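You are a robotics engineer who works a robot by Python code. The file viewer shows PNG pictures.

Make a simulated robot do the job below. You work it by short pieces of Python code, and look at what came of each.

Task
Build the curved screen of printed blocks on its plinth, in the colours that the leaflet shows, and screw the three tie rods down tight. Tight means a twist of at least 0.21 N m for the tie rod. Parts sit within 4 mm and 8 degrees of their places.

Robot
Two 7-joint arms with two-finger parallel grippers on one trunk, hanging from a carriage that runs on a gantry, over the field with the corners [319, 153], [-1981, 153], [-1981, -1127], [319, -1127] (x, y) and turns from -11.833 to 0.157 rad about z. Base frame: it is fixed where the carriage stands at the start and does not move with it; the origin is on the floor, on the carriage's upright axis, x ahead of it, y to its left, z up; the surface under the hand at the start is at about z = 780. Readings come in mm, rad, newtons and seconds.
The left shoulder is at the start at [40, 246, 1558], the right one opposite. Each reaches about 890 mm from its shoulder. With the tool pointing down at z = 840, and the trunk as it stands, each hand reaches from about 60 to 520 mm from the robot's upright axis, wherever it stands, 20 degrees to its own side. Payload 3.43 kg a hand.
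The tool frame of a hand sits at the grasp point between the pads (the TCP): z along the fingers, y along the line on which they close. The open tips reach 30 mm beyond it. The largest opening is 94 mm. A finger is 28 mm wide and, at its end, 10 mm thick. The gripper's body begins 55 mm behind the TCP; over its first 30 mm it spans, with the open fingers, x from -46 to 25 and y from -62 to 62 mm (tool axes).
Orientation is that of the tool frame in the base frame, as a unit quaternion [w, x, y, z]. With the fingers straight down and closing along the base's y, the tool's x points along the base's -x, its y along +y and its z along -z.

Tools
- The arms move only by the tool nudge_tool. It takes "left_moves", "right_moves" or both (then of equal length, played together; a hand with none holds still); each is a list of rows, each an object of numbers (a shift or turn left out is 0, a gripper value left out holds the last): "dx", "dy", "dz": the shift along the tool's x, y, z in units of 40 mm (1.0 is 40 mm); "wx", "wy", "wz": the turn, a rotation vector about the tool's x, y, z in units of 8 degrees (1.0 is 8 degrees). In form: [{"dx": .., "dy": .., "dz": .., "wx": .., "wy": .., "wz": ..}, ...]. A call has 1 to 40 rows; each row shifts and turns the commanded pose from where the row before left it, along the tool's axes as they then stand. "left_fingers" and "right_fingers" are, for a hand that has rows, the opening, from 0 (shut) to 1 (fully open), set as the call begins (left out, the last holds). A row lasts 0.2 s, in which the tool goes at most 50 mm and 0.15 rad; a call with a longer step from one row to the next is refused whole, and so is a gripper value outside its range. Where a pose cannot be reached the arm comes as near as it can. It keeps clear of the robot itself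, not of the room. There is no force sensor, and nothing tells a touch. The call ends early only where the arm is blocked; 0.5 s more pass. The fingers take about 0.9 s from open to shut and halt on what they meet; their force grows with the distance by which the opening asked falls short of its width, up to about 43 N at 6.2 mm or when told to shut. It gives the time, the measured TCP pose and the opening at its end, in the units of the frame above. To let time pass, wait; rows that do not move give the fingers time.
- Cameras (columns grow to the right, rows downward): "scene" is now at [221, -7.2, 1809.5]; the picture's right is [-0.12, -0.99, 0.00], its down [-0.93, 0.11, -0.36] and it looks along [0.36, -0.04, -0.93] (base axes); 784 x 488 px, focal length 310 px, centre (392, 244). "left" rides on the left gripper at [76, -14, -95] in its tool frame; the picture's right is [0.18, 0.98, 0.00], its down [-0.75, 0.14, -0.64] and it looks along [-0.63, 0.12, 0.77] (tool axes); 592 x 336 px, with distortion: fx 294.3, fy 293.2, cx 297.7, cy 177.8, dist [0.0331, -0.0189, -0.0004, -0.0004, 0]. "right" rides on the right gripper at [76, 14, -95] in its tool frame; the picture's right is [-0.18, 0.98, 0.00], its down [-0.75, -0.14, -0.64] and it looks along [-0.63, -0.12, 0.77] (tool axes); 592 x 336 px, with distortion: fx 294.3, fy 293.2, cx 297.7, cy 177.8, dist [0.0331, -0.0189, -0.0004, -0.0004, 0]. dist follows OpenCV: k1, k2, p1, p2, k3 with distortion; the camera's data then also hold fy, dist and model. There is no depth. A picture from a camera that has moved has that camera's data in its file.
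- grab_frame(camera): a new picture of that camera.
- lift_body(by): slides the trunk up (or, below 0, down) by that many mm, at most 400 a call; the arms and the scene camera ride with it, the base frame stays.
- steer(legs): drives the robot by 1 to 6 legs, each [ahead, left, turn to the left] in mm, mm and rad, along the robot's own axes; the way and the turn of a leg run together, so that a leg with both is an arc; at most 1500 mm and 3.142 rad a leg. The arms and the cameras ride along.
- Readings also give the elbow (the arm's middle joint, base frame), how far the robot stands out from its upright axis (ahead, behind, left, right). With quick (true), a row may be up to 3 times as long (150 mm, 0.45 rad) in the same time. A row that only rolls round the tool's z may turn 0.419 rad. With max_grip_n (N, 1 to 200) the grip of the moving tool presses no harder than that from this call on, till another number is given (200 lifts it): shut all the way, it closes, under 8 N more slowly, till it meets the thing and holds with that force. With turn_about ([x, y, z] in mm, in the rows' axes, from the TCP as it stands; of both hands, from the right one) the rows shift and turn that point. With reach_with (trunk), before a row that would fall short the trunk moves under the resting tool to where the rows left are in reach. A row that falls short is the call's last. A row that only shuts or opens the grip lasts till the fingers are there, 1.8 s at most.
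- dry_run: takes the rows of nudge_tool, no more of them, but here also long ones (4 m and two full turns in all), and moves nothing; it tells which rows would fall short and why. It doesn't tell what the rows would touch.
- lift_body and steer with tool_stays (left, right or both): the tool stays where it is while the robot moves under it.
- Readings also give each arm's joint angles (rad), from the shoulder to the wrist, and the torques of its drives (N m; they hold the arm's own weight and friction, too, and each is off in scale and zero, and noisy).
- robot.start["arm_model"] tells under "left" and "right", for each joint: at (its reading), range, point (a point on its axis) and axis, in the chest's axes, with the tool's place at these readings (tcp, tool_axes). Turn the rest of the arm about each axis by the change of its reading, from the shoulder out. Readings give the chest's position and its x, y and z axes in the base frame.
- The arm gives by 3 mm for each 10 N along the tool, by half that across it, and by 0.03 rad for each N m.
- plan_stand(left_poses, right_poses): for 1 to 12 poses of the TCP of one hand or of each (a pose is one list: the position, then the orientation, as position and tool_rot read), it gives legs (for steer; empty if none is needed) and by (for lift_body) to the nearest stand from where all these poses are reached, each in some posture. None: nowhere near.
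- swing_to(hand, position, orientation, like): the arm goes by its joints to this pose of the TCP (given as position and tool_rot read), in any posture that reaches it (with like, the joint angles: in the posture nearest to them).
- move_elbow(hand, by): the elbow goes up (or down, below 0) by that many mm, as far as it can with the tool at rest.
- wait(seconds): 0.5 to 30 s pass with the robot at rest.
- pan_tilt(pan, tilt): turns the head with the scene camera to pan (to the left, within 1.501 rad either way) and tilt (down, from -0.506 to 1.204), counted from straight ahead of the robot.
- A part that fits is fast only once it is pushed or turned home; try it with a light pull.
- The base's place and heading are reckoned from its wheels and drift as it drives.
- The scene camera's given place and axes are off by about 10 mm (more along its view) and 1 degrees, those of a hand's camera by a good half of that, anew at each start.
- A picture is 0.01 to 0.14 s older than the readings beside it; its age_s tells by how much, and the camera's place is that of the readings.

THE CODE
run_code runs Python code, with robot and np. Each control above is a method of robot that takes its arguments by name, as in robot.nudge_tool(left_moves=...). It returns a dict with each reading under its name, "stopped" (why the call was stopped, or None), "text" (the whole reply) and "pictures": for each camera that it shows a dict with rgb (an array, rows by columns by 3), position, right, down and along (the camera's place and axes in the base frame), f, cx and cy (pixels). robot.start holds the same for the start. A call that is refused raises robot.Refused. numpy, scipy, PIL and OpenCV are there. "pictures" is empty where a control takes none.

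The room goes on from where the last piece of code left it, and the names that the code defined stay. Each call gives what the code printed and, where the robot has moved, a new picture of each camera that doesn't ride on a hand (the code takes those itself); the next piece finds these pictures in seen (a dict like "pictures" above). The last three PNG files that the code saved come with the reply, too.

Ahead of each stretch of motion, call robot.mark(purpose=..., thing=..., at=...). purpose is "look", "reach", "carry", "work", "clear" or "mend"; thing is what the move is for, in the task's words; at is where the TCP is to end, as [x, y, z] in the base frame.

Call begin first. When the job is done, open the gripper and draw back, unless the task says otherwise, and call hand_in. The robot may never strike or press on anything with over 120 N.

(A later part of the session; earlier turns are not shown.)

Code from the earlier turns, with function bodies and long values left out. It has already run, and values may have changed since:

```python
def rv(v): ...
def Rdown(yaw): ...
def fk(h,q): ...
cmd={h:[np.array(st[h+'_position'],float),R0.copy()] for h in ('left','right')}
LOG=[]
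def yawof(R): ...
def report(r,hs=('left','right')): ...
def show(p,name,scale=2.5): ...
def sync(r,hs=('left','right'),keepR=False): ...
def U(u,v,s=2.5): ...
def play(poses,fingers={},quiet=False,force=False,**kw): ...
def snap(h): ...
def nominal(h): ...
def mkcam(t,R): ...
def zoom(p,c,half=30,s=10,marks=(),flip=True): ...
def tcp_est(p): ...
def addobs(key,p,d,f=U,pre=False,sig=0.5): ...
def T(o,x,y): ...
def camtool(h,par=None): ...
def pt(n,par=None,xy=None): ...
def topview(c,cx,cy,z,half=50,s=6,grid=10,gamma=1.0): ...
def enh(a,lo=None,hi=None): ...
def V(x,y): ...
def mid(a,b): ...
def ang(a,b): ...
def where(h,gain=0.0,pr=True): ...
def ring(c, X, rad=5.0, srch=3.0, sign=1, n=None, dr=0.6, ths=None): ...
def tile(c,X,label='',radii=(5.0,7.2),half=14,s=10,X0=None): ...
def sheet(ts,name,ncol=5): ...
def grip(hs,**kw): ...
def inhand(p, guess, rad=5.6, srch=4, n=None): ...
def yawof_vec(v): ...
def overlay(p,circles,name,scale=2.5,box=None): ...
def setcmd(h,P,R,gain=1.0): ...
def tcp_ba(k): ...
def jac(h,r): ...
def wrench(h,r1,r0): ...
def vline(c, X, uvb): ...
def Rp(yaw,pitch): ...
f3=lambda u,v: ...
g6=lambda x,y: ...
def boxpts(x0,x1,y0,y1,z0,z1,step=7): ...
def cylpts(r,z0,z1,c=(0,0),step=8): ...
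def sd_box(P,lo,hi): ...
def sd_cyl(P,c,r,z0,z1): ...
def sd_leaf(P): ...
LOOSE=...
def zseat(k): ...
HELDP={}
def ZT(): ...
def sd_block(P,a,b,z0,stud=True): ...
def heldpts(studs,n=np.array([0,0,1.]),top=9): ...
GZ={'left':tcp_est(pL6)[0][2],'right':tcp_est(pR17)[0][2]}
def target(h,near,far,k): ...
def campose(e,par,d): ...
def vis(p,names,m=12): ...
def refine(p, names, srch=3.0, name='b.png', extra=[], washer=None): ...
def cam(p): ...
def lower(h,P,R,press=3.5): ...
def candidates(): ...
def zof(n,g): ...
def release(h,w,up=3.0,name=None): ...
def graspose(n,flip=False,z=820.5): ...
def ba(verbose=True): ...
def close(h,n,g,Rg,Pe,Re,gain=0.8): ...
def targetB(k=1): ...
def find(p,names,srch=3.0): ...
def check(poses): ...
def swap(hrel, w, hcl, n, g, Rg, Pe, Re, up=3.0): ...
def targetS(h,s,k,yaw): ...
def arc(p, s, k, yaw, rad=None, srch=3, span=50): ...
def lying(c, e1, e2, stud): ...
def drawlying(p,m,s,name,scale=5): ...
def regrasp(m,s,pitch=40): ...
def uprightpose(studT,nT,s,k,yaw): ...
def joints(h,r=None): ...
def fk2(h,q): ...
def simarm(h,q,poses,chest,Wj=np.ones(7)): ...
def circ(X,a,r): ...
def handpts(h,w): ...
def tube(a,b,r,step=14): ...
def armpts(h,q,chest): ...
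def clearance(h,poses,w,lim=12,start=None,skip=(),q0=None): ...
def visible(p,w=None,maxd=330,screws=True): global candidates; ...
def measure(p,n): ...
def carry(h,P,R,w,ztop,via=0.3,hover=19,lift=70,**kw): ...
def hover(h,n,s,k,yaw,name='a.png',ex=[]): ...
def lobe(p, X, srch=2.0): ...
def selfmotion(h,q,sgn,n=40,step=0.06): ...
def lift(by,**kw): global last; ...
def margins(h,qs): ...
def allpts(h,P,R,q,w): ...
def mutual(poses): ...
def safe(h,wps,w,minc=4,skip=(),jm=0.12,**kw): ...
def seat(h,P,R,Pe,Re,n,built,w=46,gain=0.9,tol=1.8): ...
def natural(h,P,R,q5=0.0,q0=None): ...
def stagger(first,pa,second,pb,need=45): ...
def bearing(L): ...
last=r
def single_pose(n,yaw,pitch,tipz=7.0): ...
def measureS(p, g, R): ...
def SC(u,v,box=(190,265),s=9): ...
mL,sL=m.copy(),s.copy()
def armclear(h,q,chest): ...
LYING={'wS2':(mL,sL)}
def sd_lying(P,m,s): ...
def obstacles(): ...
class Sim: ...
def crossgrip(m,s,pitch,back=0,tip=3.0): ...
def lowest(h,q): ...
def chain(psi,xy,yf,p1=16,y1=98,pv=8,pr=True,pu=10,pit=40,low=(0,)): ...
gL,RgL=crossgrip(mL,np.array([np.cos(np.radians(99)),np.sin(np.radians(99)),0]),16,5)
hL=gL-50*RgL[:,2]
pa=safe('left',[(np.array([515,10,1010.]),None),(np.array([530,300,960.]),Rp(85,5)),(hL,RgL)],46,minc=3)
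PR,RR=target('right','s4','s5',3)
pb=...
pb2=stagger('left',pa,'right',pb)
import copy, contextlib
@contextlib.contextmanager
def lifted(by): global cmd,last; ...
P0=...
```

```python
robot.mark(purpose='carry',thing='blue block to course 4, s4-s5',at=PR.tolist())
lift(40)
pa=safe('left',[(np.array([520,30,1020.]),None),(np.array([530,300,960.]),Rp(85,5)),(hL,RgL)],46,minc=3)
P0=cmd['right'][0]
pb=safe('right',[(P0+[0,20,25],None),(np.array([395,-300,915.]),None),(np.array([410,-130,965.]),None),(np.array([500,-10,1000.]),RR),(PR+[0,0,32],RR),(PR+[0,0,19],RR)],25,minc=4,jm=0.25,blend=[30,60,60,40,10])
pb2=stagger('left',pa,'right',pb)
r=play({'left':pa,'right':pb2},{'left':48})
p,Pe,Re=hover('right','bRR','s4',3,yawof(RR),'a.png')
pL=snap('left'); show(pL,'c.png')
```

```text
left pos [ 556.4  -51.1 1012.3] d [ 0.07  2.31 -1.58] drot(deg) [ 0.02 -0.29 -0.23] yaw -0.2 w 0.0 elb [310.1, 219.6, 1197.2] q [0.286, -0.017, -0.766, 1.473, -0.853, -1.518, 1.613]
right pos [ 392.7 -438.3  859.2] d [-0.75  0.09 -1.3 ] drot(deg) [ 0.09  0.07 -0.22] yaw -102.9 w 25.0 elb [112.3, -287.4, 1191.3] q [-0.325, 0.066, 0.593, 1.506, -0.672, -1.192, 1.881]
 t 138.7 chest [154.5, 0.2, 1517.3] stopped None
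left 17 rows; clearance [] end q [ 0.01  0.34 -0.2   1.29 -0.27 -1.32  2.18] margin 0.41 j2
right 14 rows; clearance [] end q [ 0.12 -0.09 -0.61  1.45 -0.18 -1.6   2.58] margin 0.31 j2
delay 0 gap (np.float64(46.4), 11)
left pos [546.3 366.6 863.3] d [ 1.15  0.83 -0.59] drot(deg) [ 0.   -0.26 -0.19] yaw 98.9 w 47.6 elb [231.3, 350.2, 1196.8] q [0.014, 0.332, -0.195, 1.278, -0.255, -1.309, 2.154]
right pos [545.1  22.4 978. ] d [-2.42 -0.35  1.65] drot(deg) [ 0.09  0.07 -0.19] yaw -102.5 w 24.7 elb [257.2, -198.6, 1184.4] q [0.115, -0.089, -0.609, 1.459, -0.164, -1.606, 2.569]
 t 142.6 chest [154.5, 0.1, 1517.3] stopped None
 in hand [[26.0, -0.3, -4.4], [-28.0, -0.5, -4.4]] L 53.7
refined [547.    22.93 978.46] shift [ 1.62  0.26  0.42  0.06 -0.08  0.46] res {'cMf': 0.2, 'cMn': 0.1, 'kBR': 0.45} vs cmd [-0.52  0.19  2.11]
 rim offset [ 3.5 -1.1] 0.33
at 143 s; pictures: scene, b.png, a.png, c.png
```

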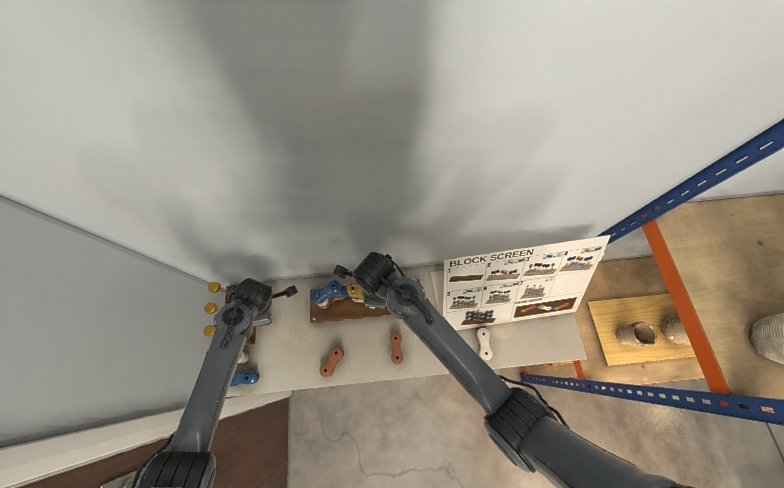

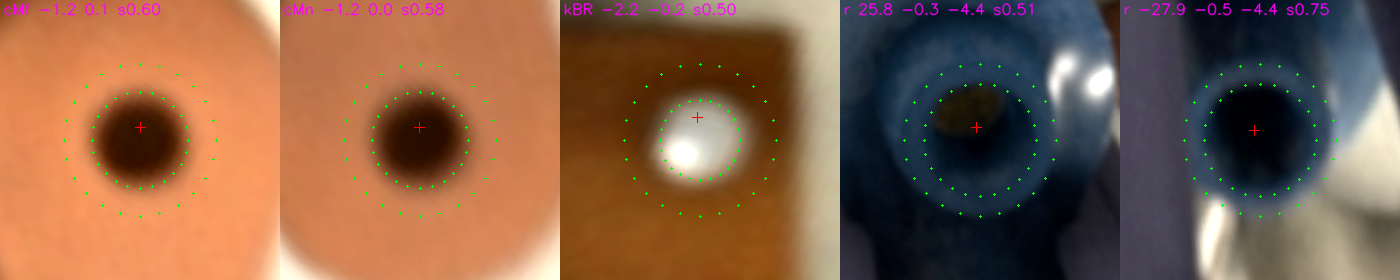

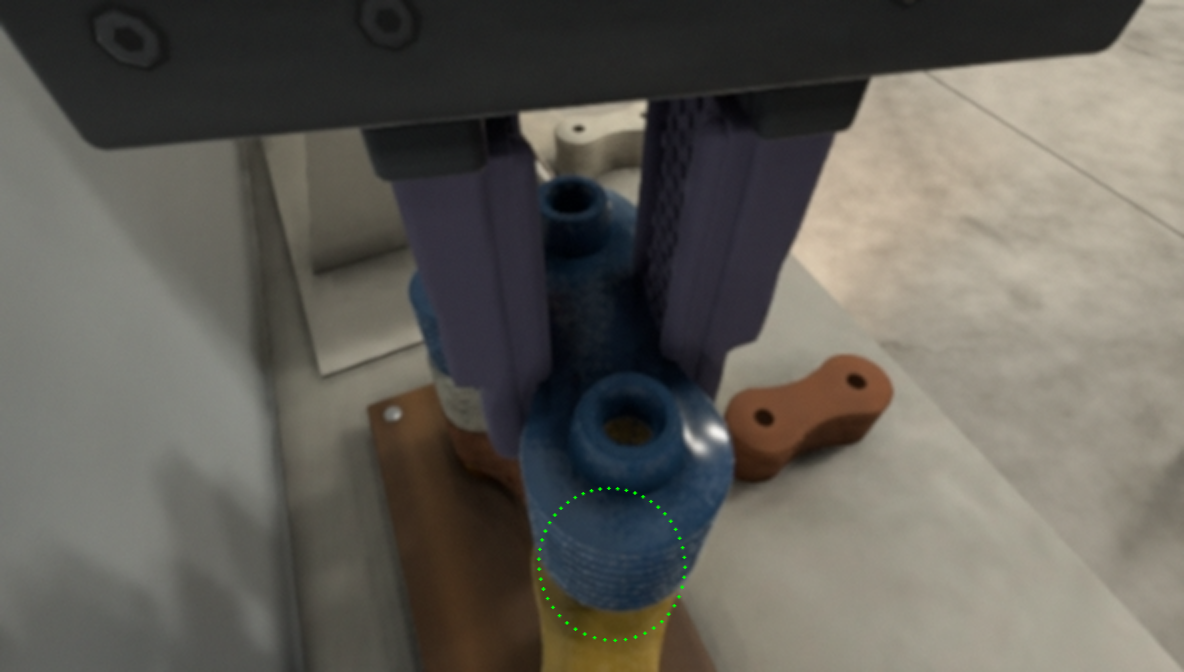

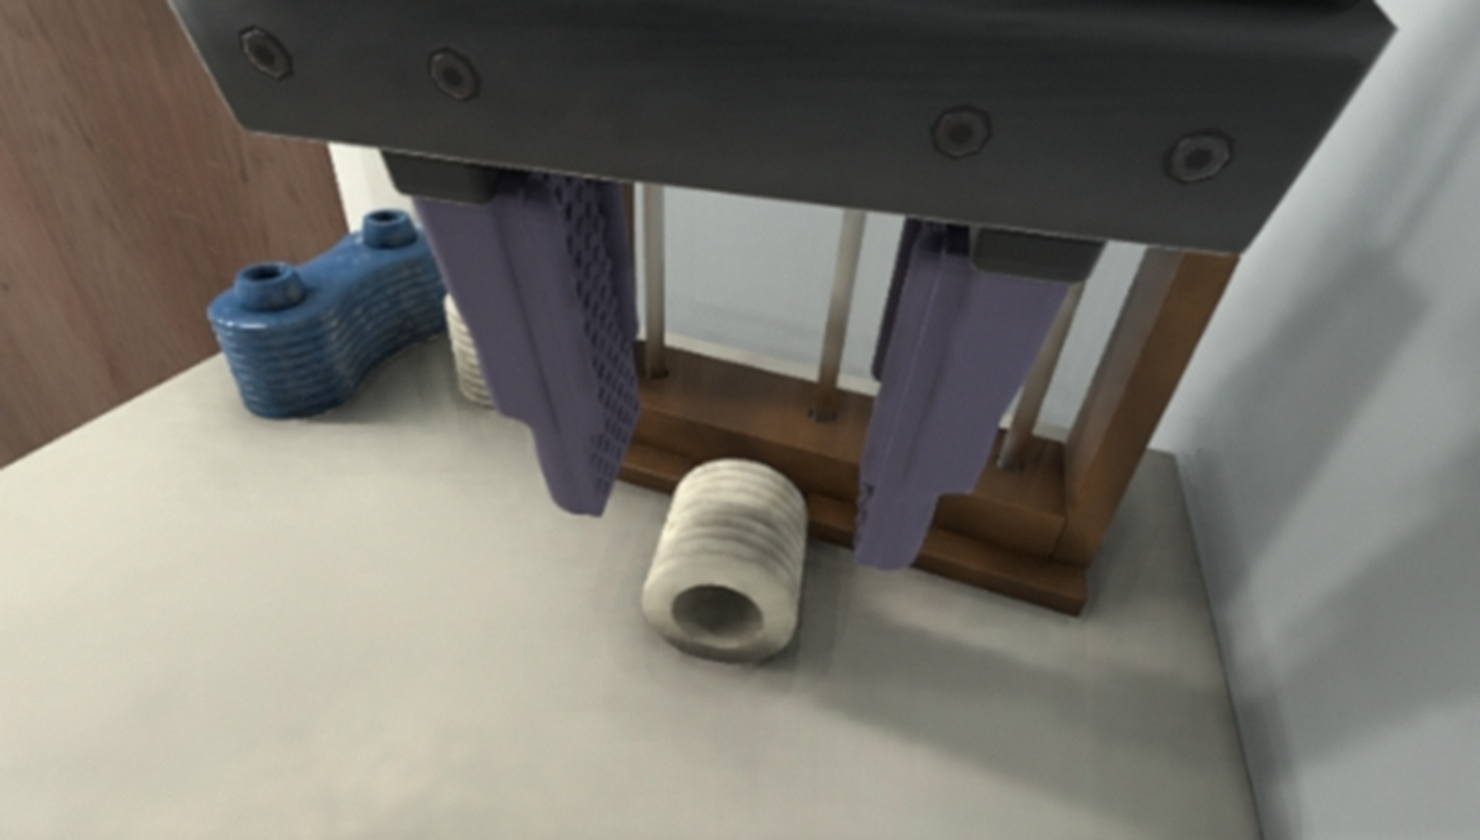

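```python
PR,RR=target('right','s4','s5',3); setcmd('right',Pe,Re,0.9)
robot.mark(purpose='carry',thing='blue block to course 4, s4-s5',at=PR.tolist())
p=seat('right',PR,RR,Pe,Re,'bRR',('s4','s5',3)); show(p,'a.png',2)
pL=snap('left'); PeL,ReL=refine(pL,['bLFa','bLFb'],name=None)
drawlying(pL,mL,sL,'c.png')
```

```text
right seat: est-target [-0.3  -1.17 -0.86]
 moved in hand [ 0.  -0.1  0. ]
right open 45.7
refined [548.34 366.44 864.07] shift [ 0.35 -0.58 -0.08 -0.03 -0.05 -0.07] res {'bLFa': 0.65, 'bLFb': 0.45} vs cmd [3.2  0.67 0.18]
at 144 s; pictures: scene, a.png, c.png
```

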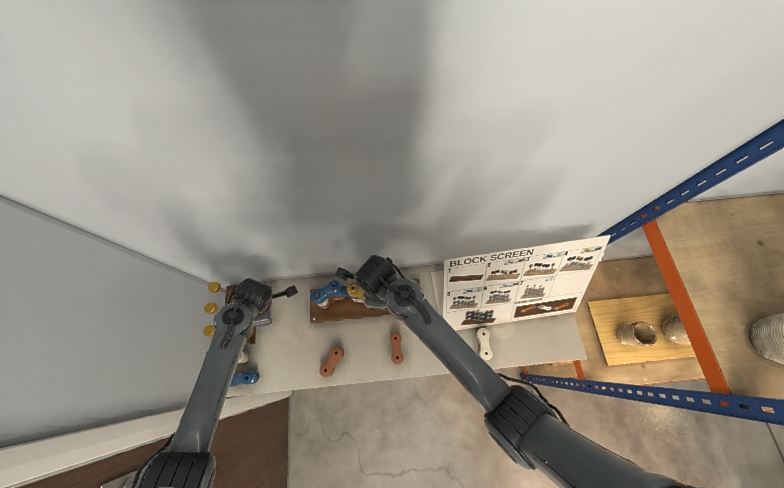

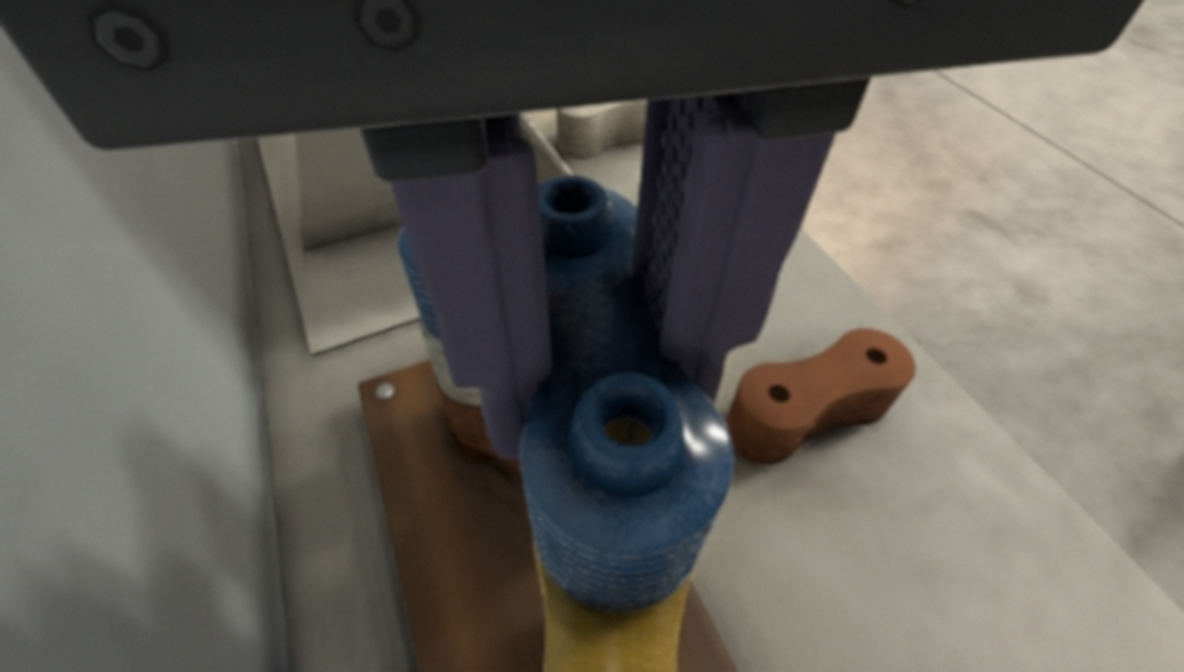

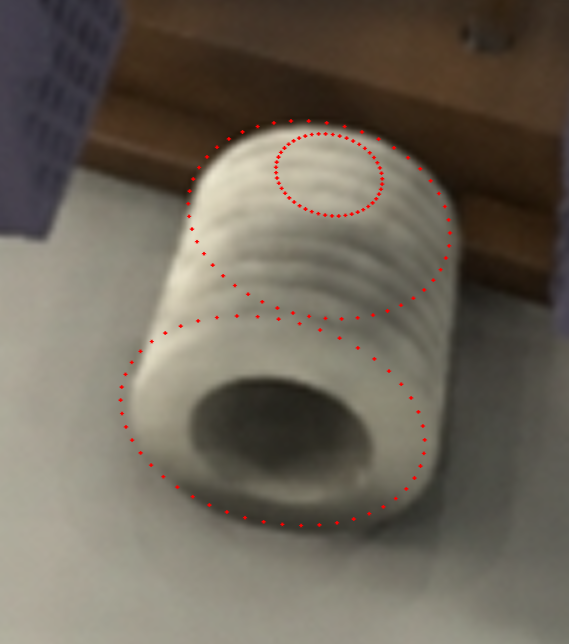

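```python
mL=mL+[1.3,0.2,0]; sL=np.array([np.cos(np.radians(100.5)),np.sin(np.radians(100.5)),0]); LYING['wS2']=(mL,sL)
gL,RgL=crossgrip(mL,sL,16,3); print(gL)
setcmd('left',PeL,ReL,0.8)
pa=safe('left',[(gL-22*RgL[:,2],RgL),(gL,RgL)],48,minc=2,skip=('wS2',),vmax=25)
gW,RW=graspose('cW'); print(gW,yawof(RW))
P0=cmd['right'][0]
pb=safe('right',[(P0+[0,0,48],None),(np.array([440,-60,1000.]),Rdown(-80)),(np.array([390,-220,920.]),Rdown(-25)),(gW+[0,0,42],RW)],46,minc=3,jm=0.2,blend=[15,60,50])
print([q.round(2) for q in clearance.q[::3]])
print(mutual({'left':pa,'right':pb}))
```

```text
[544.19 381.6  815.83]
left 4 rows; clearance [(3.0, 'fingers', 'table', 'row 3'), (3.5, 'body', 'rack', 'row 3')] end q [ 0.09  0.33 -0.25  1.05 -0.2  -1.16  2.15] margin 0.72 j6
[ 402.05 -265.26  820.5 ] -3.7893695325291548
right 15 rows; clearance [(5.9, 'fingers', 'bRR', 'row 1')] end q [-0.3   0.5  -0.32  1.65 -0.76 -1.05  1.24] margin 0.30 j6
[array([ 0.12, -0.09, -0.61,  1.46, -0.15, -1.61,  2.56]), array([-0.17,  0.05, -0.52,  1.86, -0.33, -1.69,  2.3 ]), array([-0.35,  0.12, -0.33,  1.95, -0.54, -1.57,  1.92]), array([-0.43,  0.19, -0.15,  1.91, -0.77, -1.41,  1.6 ]), array([-0.36,  0.43, -0.23,  1.74, -0.81, -1.15,  1.36])]
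(np.float64(143.1), 0)
at 144 s; pictures: none, as the robot has not moved
```

```python
gL,RgL=crossgrip(mL,sL,19,3)
pa=safe('left',[(gL-22*RgL[:,2],RgL),(gL,RgL)],48,minc=2,skip=('wS2',),vmax=22)
robot.mark(purpose='mend',thing='fallen white single block',at=gL.tolist())
r=play({'left':pa,'right':pb})
pL=snap('left'); show(pL,'a.png',2); print(tcp_est(pL)[0]-gL)
drawlying(pL,mL,sL,'c.png')
pR=snap('right'); v=visible(pR); print(v); PeR,ReR=refine(pR,v)
```

```text
left 4 rows; clearance [(3.0, 'fingers', 'table', 'row 3'), (8.0, 'body', 'rack', 'row 3')] end q [ 0.11  0.34 -0.33  1.04 -0.16 -1.18  2.18] margin 0.71 j6
left pos [544.1 381.2 816. ] d [-0.29  0.7  -0.05] drot(deg) [0.03 0.12 0.13] yaw 100.6 w 47.6 elb [258.6, 347.6, 1197.3] q [0.11, 0.333, -0.326, 1.028, -0.141, -1.18, 2.161]
right pos [ 403.6 -269.1  861.2] d [ 1.55 -3.84 -1.3 ] drot(deg) [-0.12 -0.11  0.01] yaw -3.8 w 45.7 elb [135.8, -405.9, 1226.2] q [-0.293, 0.525, -0.337, 1.641, -0.763, -1.026, 1.26]
 t 147.8 chest [154.6, 0.1, 1517.2] stopped None
[-0.42  0.45  0.08]
['cWn', 'cWf']
refined [ 402.07 -267.7   861.54] shift [-1.2   0.53  0.4   0.02 -0.08 -0.16] res {'cWn': 0.35, 'cWf': 0.5} vs cmd [ 0.02 -2.44 -0.96]
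at 148 s; pictures: scene, a.png, c.png, b.png
```

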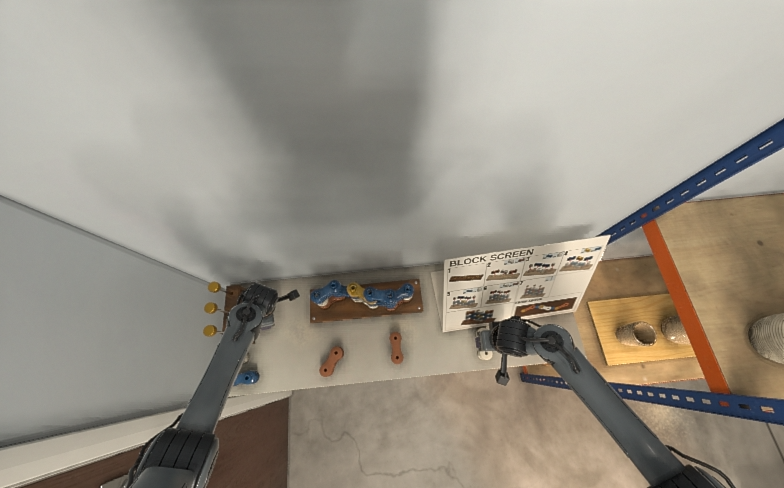

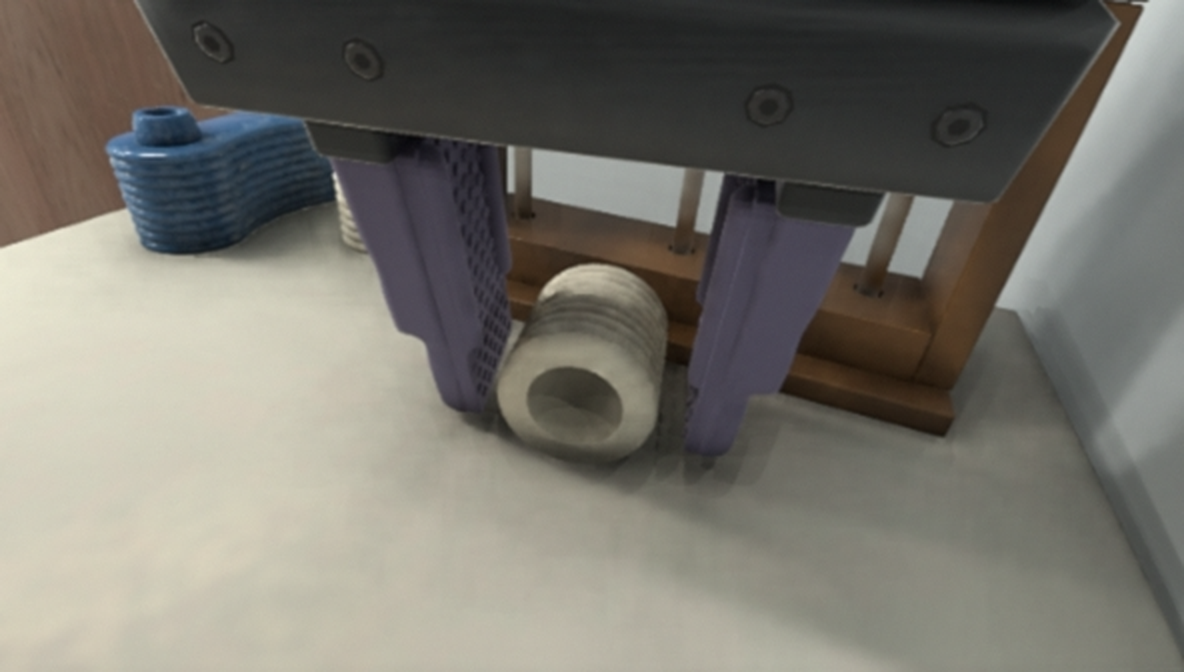

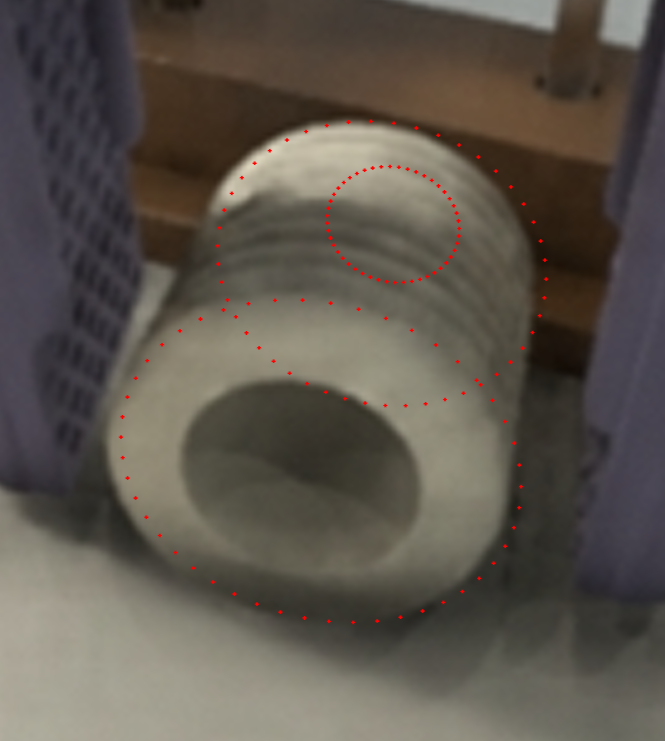

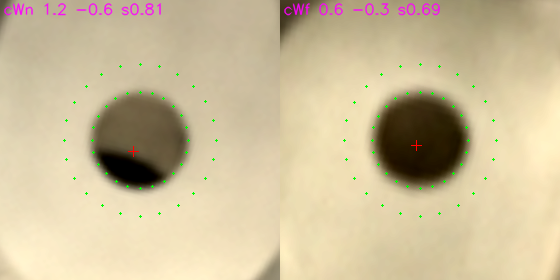

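```python
setcmd('right',PeR,ReR,0.8)
pb=safe('right',[(gW+[0,0,20],RW),(gW,RW)],46,minc=2,skip=('cW',),vmax=22)
robot.mark(purpose='mend',thing='fallen white single block',at=gL.tolist())
r=play({'left':[(gL+[-0.8,0,0],RgL)]*len(pb),'right':pb},{'left':0},max_grip_n=15)
pL=snap('left'); show(pL,'a.png',2); drawlying(pL,mL,sL,'c.png')
pR=snap('right'); v=visible(pR); print(v); PeR,ReR=refine(pR,['cWn','cWf'])
```

```text
right 2 rows; clearance [(10.4, 'fingers', 'table', 'row 1')] end q [-0.23  0.51 -0.45  1.49 -0.6  -0.95  1.16] margin 0.79 j5
left pos [544.4 381.7 816.1] d [0.81 1.2  0.05] drot(deg) [ 0.05 -0.04  0.1 ] yaw 100.6 w 32.9 elb [258.6, 347.6, 1197.3] q [0.108, 0.333, -0.328, 1.028, -0.138, -1.176, 2.161]
right pos [ 401.3 -265.6  819.8] d [-0.75 -0.34 -0.7 ] drot(deg) [-0.12 -0.23  0.01] yaw -3.8 w 45.7 elb [151.0, -400.5, 1217.2] q [-0.239, 0.515, -0.442, 1.494, -0.597, -0.946, 1.159]
 t 149.1 chest [154.6, 0.1, 1517.2] stopped None
['cWn', 'cWf']
refined [ 401.54 -265.04  820.74] shift [ 0.    0.88  0.26 -0.   -0.1  -0.18] res {'cWn': 0.2, 'cWf': 0.2} vs cmd [-0.51  0.23  0.24]
at 149 s; pictures: scene, a.png, c.png, b.png
```

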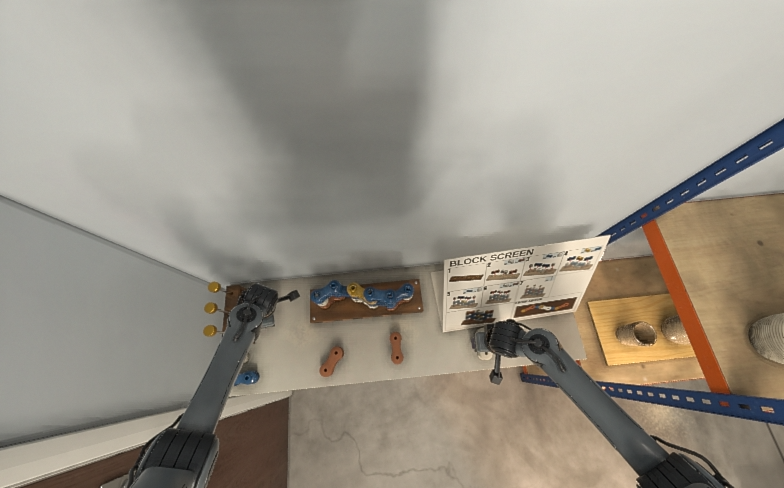

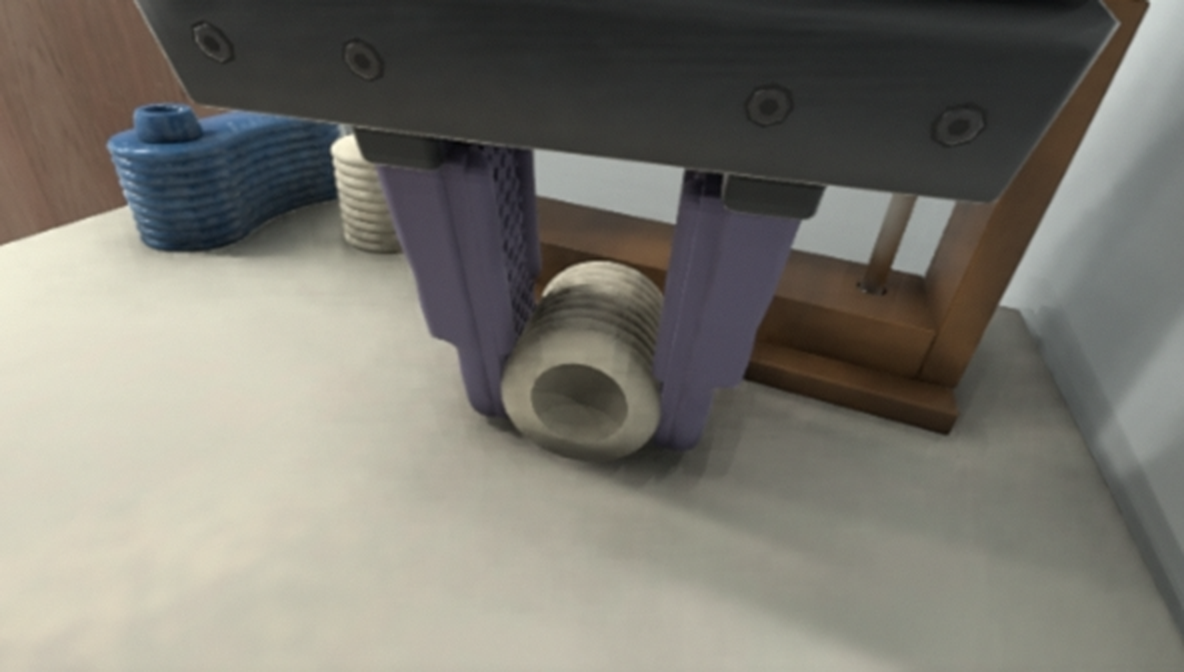

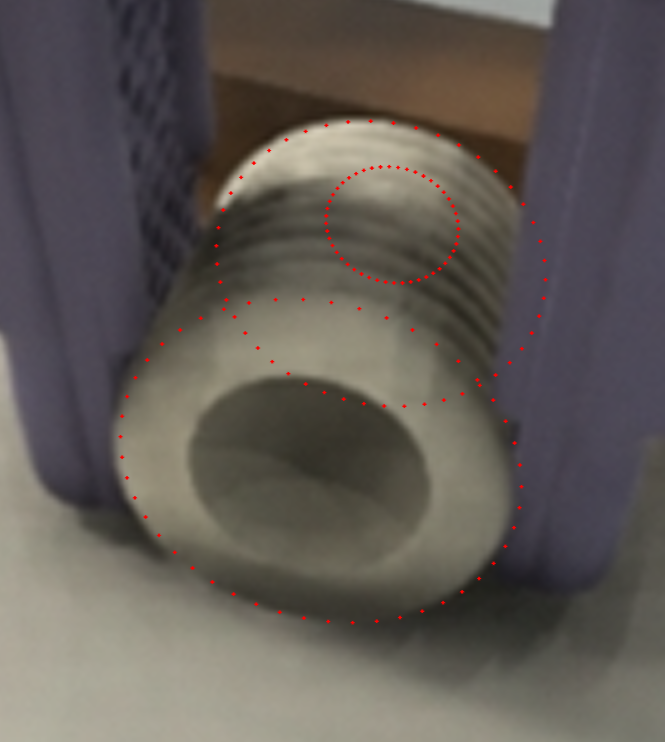

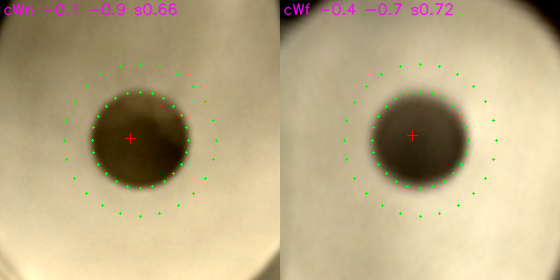

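```python
Pg,Rg_=tcp_est(pL); mT=Rg_.T@(mL-Pg); mT[1]=0; sT=Rg_.T@sL; sT[1]=0; sT/=np.linalg.norm(sT); print(mT,sT)
HELDP['left']=heldpts([mT+27*sT],-sT); LYING.pop('wS2')
psi=25; s2=np.array([np.cos(np.radians(psi)),np.sin(np.radians(psi)),0]); m2=np.r_[440,275,mL[2]]
R2=Rp(psi,19); g2=m2-R2@mT; g2[2]=gL[2]+0.6; print(g2)
pa=safe('left',[(gL+[1,-10,12],RgL),(np.array([490,335,836.]),Rp(62,12)),(g2+[0,0,14],R2),(g2,R2)],33,minc=-1,vmax=35,wmax=0.13,blend=[8,40,10])
print(clearance('left',pa,33,lim=25))
robot.mark(purpose='mend',thing='fallen white single block',at=g2.tolist())
setcmd('right',PeR,ReR,0.6)
r=play({'left':pa,'right':[(gW,RW)]},{'right':0})
pL=snap('left'); show(pL,'a.png',2); print(tcp_est(pL)[0]-g2); drawlying(pL,m2,s2,'c.png')
pR=snap('right'); LOOSE.pop('cW'); GZ['right']=0.5*(tcp_est(pR)[0][2]+gW[2]); sheet(measure(pR,'cW'),'b.png'); print(GZ)
```

```text
[-2.52  0.   19.75] [-0.95  0.    0.33]
[432.01 271.27 816.65]
left 13 rows; clearance [(0.9, 'held', 'table', 'row 12'), (3.6, 'fingers', 'table', 'row 12')] end q [-0.05  0.7  -1.02  1.52  0.05 -0.87  1.53] margin 0.74 j2
[(0.9, 'held', 'table', 'row 12'), (3.6, 'fingers', 'table', 'row 12'), (13.0, 'camera', 'bLM', 'row 2'), (13.7, 'body', 'rack', 'row 0'), (17.5, 'held', 'rack', 'row 0'), (19.8, 'fingers', 'rack', 'row 0'), (23.1, 'camera', 'wS3', 'row 2')]
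left pos [433.2 272.9 815. ] d [ 1.19  1.63 -1.65] drot(deg) [ 0.04 -0.09  0.06] yaw 25.1 w 33.0 elb [196.2, 440.3, 1241.1] q [-0.047, 0.696, -1.026, 1.504, 0.059, -0.864, 1.529]
right pos [ 401.3 -265.1  820.3] d [-0.75  0.16 -0.2 ] drot(deg) [-0.12 -0.11  0.01] yaw -3.8 w 25.6 elb [151.7, -400.2, 1217.4] q [-0.239, 0.511, -0.442, 1.494, -0.599, -0.948, 1.159]
 t 152.2 chest [154.6, -0.0, 1517.6] stopped None
[ 0.33  1.02 -1.39]
 in hand [[27.0, -0.1, 4.4], [-27.0, -0.1, 4.4]] L 53.4
{'left': np.float64(818.5790776773629), 'right': np.float64(820.68811337069)}
at 152 s; pictures: scene, a.png, c.png, b.png
```

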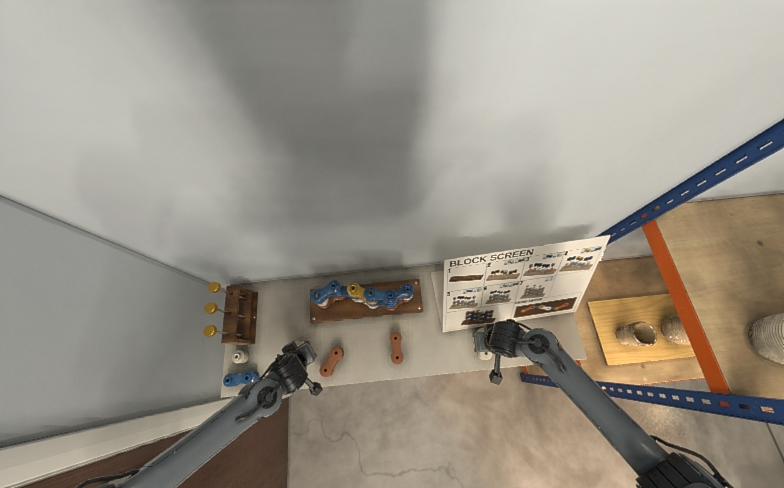

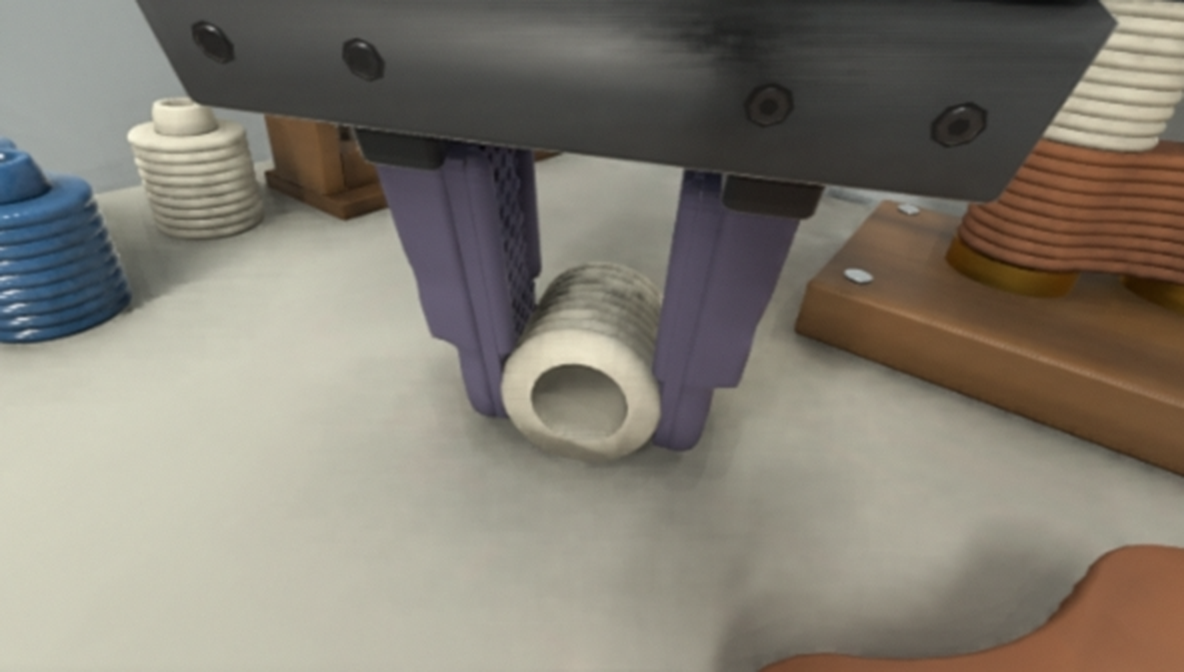

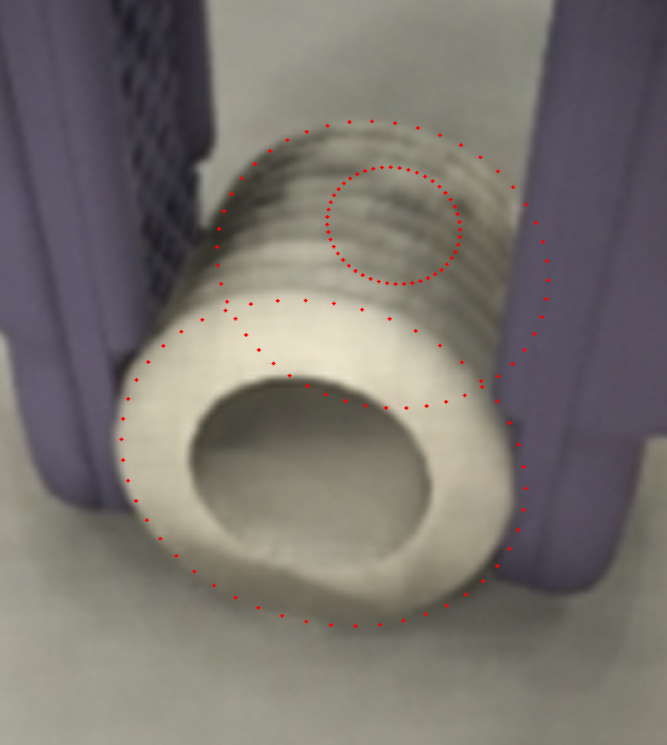

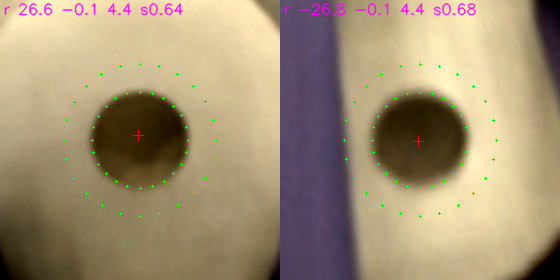

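```python
robot.mark(purpose='mend',thing='fallen white single block',at=(g2+[0,0,7]).tolist())
release('left',50,up=7); LYING['wS2']=(m2,s2)
ql,dz=lowest('left',last['left_joint angles']); print(ql,dz)
r=robot.move_elbow(hand='left',by=float(dz+1)); last=r; LOG.append((r,{h:(cmd[h][0].copy(),cmd[h][1].copy()) for h in cmd})); report(r,['left']); print(r['text'][:300])
pL=snap('left'); show(pL,'a.png',2); drawlying(pL,m2,s2,'c.png')
```

```text
left open 49.8
[-0.45  0.01 -0.06  1.53  0.24 -0.76  0.29] -43.446019741826944
left pos [431.6 270.8 821.5] d [-0.41 -0.47 -2.15] drot(deg) [ 0.04 -0.09  0.06] yaw 25.1 w 49.8 elb [89.8, 334.0, 1204.6] q [-0.408, 0.288, -0.346, 1.532, 0.213, -0.82, 0.705]
 t 154.4 chest [154.6, -0.0, 1517.2] stopped None
clock: 154.4
left_position: [431.6, 270.8, 821.5]
left_tool_rot: [0.162, -0.214, 0.963, 0.036]
left_width: 49.8
left_joint angles: [-0.408, 0.288, -0.346, 1.532, 0.213, -0.82, 0.705]
left_joint torques: [1.45, 2.91, 0.56, 6.77, 0.44, 0.25, -0.01]
left_elbow: [89.8, 334.0, 1204.6]
right_position: [40
at 154 s; pictures: scene, a.png, c.png
```

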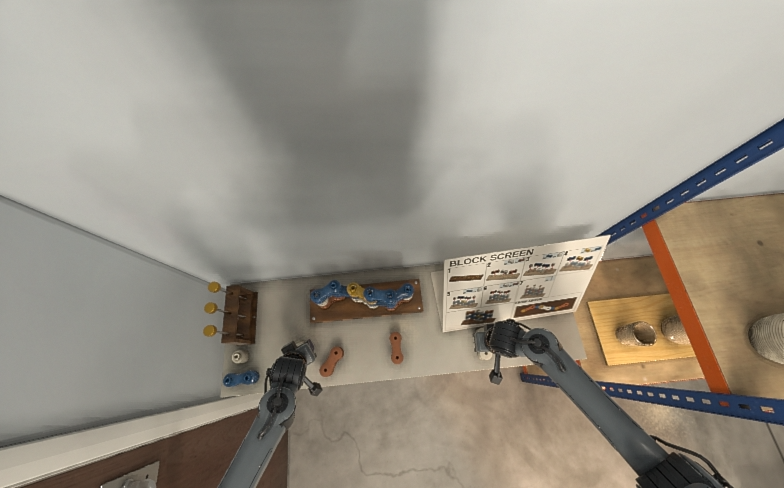

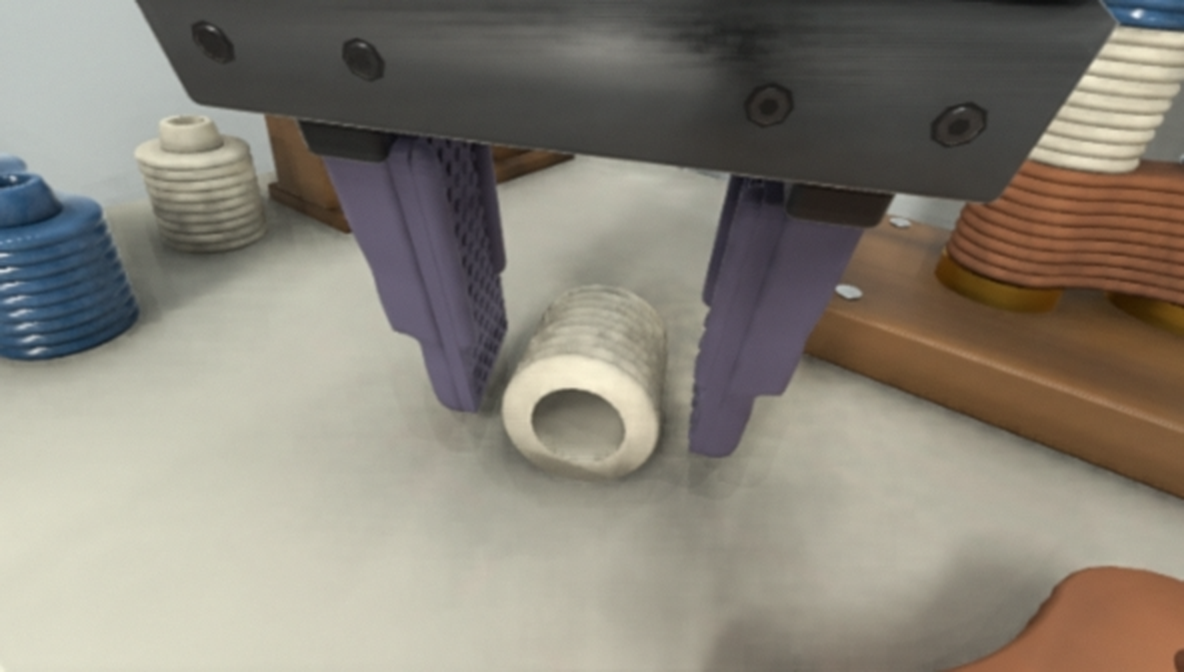

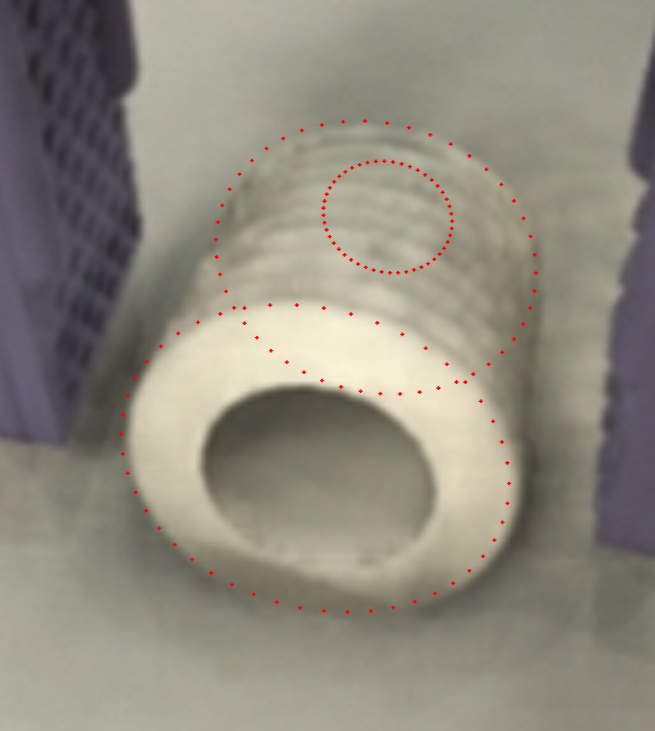

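```python
def chain2(pit,yf,yv,pv,via2):
    S=Sim('left'); g3,R3=regrasp(m2,s2,pit); g3=g3+6*s2
    S.go('regrasp',[((g2+g3)/2+[0,0,7],Rp(psi,-8)),(g3,R3)],50,skip=('wS2',))
    studT=R3.T@(m2+27*s2-g3); nT=-R3.T@s2; P4,R4=uprightpose(studT,nT,'s1',3,yf)
    S.go('upright',[(g3+[0,0,30],R3),(np.array([500,250,940.]),Rp(yv,pv)),(P4+[0,0,25],R4),(P4,R4)],33,skip=('wS2',))
    g5,R5=single_pose('wS1',22.5,20,tipz=3.0)
    S.go('wS1',[(P4-40*R4[:,2]+[0,0,10],R4),(np.array([450,330,930.]),via2),(g5-45*R5[:,2],R5),(g5,R5)],46,skip=('wS1','wS2'))
    print('   ',g3,studT,nT,P4)
for a in ((34,0,15,35,Rp(10,10)),(34,-15,10,30,Rp(10,10)),(38,10,20,35,Rp(15,5)),(38,-10,10,30,Rp(0,5))):
    print(a[:4]); chain2(*a)
```

```text
(34, 0, 15, 35)
regrasp    9 [ 0.15  0.02  0.4   0.85 -0.54 -1.6   0.6 ] m 0.40 j2 []
upright    14 [-0.2   0.54 -0.86  1.69  0.68 -0.43  0.5 ] m 0.32 j6 [(5.5, 'fingers', 'bLM', 'row 13')]
wS1        12 [-0.37  0.7  -0.33  1.38 -0.19 -0.54  1.18] m 0.56 j4 [(2.1, 'arm', 'wallL', 'row 8'), (4.3, 'body', 'rack', 'row 11'), (5.9, 'fingers', 'bLF', 'row 11'), (7.7, 'fingers', 'rack', 'row 11')]
    [454.11 281.58 816.33] [-19.82   0.     8.94] [0.83 0.   0.56] [548.91 197.96 950.3 ]
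(34, -15, 10, 30)
regrasp    9 [ 0.15  0.02  0.4   0.85 -0.54 -1.6   0.6 ] m 0.40 j2 []
upright    15 [-0.29  0.59 -0.64  1.72  0.29 -0.28  0.46] m 0.32 j6 [(5.5, 'fingers', 'bLM', 'row 14')]
wS1        13 [-0.39  0.66 -0.27  1.38 -0.2  -0.55  1.12] m 0.56 j4 [(4.3, 'body', 'rack', 'row 12'), (5.9, 'fingers', 'bLF', 'row 12'), (7.7, 'fingers', 'rack', 'row 12'), (14.5, 'arm', 'wallL', 'row 9')]
    [454.11 281.58 816.33] [-19.82   0.     8.94] [0.83 0.   0.56] [549.54 202.75 950.3 ]
(38, 10, 20, 35)
regrasp    9 [ 0.22  0.04  0.41  0.73 -0.52 -1.62  0.57] m 0.39 j6 []
upright    14 [-0.06  0.53 -1.05  1.66  0.9  -0.65  0.56] m 0.29 j6 [(4.6, 'fingers', 'bLM', 'row 13')]
wS1        12 [-0.4   0.63 -0.23  1.38 -0.21 -0.55  1.07] m 0.49 j5 [(4.3, 'body', 'rack', 'row 11'), (5.9, 'fingers', 'bLF', 'row 11'), (7.7, 'fingers', 'rack', 'row 11'), (10.4, 'fingers', 'bLM', 'row 0')]
    [454.28 281.66 815.89] [-19.98  -0.     7.31] [0.79 0.   0.62] [549.63 194.83 950.49]
(38, -10, 10, 30)
regrasp    9 [ 0.22  0.04  0.41  0.73 -0.52 -1.62  0.57] m 0.39 j6 []
upright    15 [-0.27  0.57 -0.67  1.75  0.35 -0.42  0.47] m 0.29 j6 [(4.6, 'fingers', 'bLM', 'row 14')]
wS1        12 [-0.39  0.67 -0.27  1.38 -0.2  -0.55  1.12] m 0.55 j4 [(4.3, 'body', 'rack', 'row 11'), (5.9, 'fingers', 'bLF', 'row 11'), (7.7, 'fingers', 'rack', 'row 11'), (9.2, 'arm', 'wallL', 'row 8')]
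    [454.28 281.66 815.89] [-19.98  -0.     7.31] [0.79 0.   0.62] [549.63 201.1  950.49]
at 154 s; pictures: none, as the robot has not moved
```

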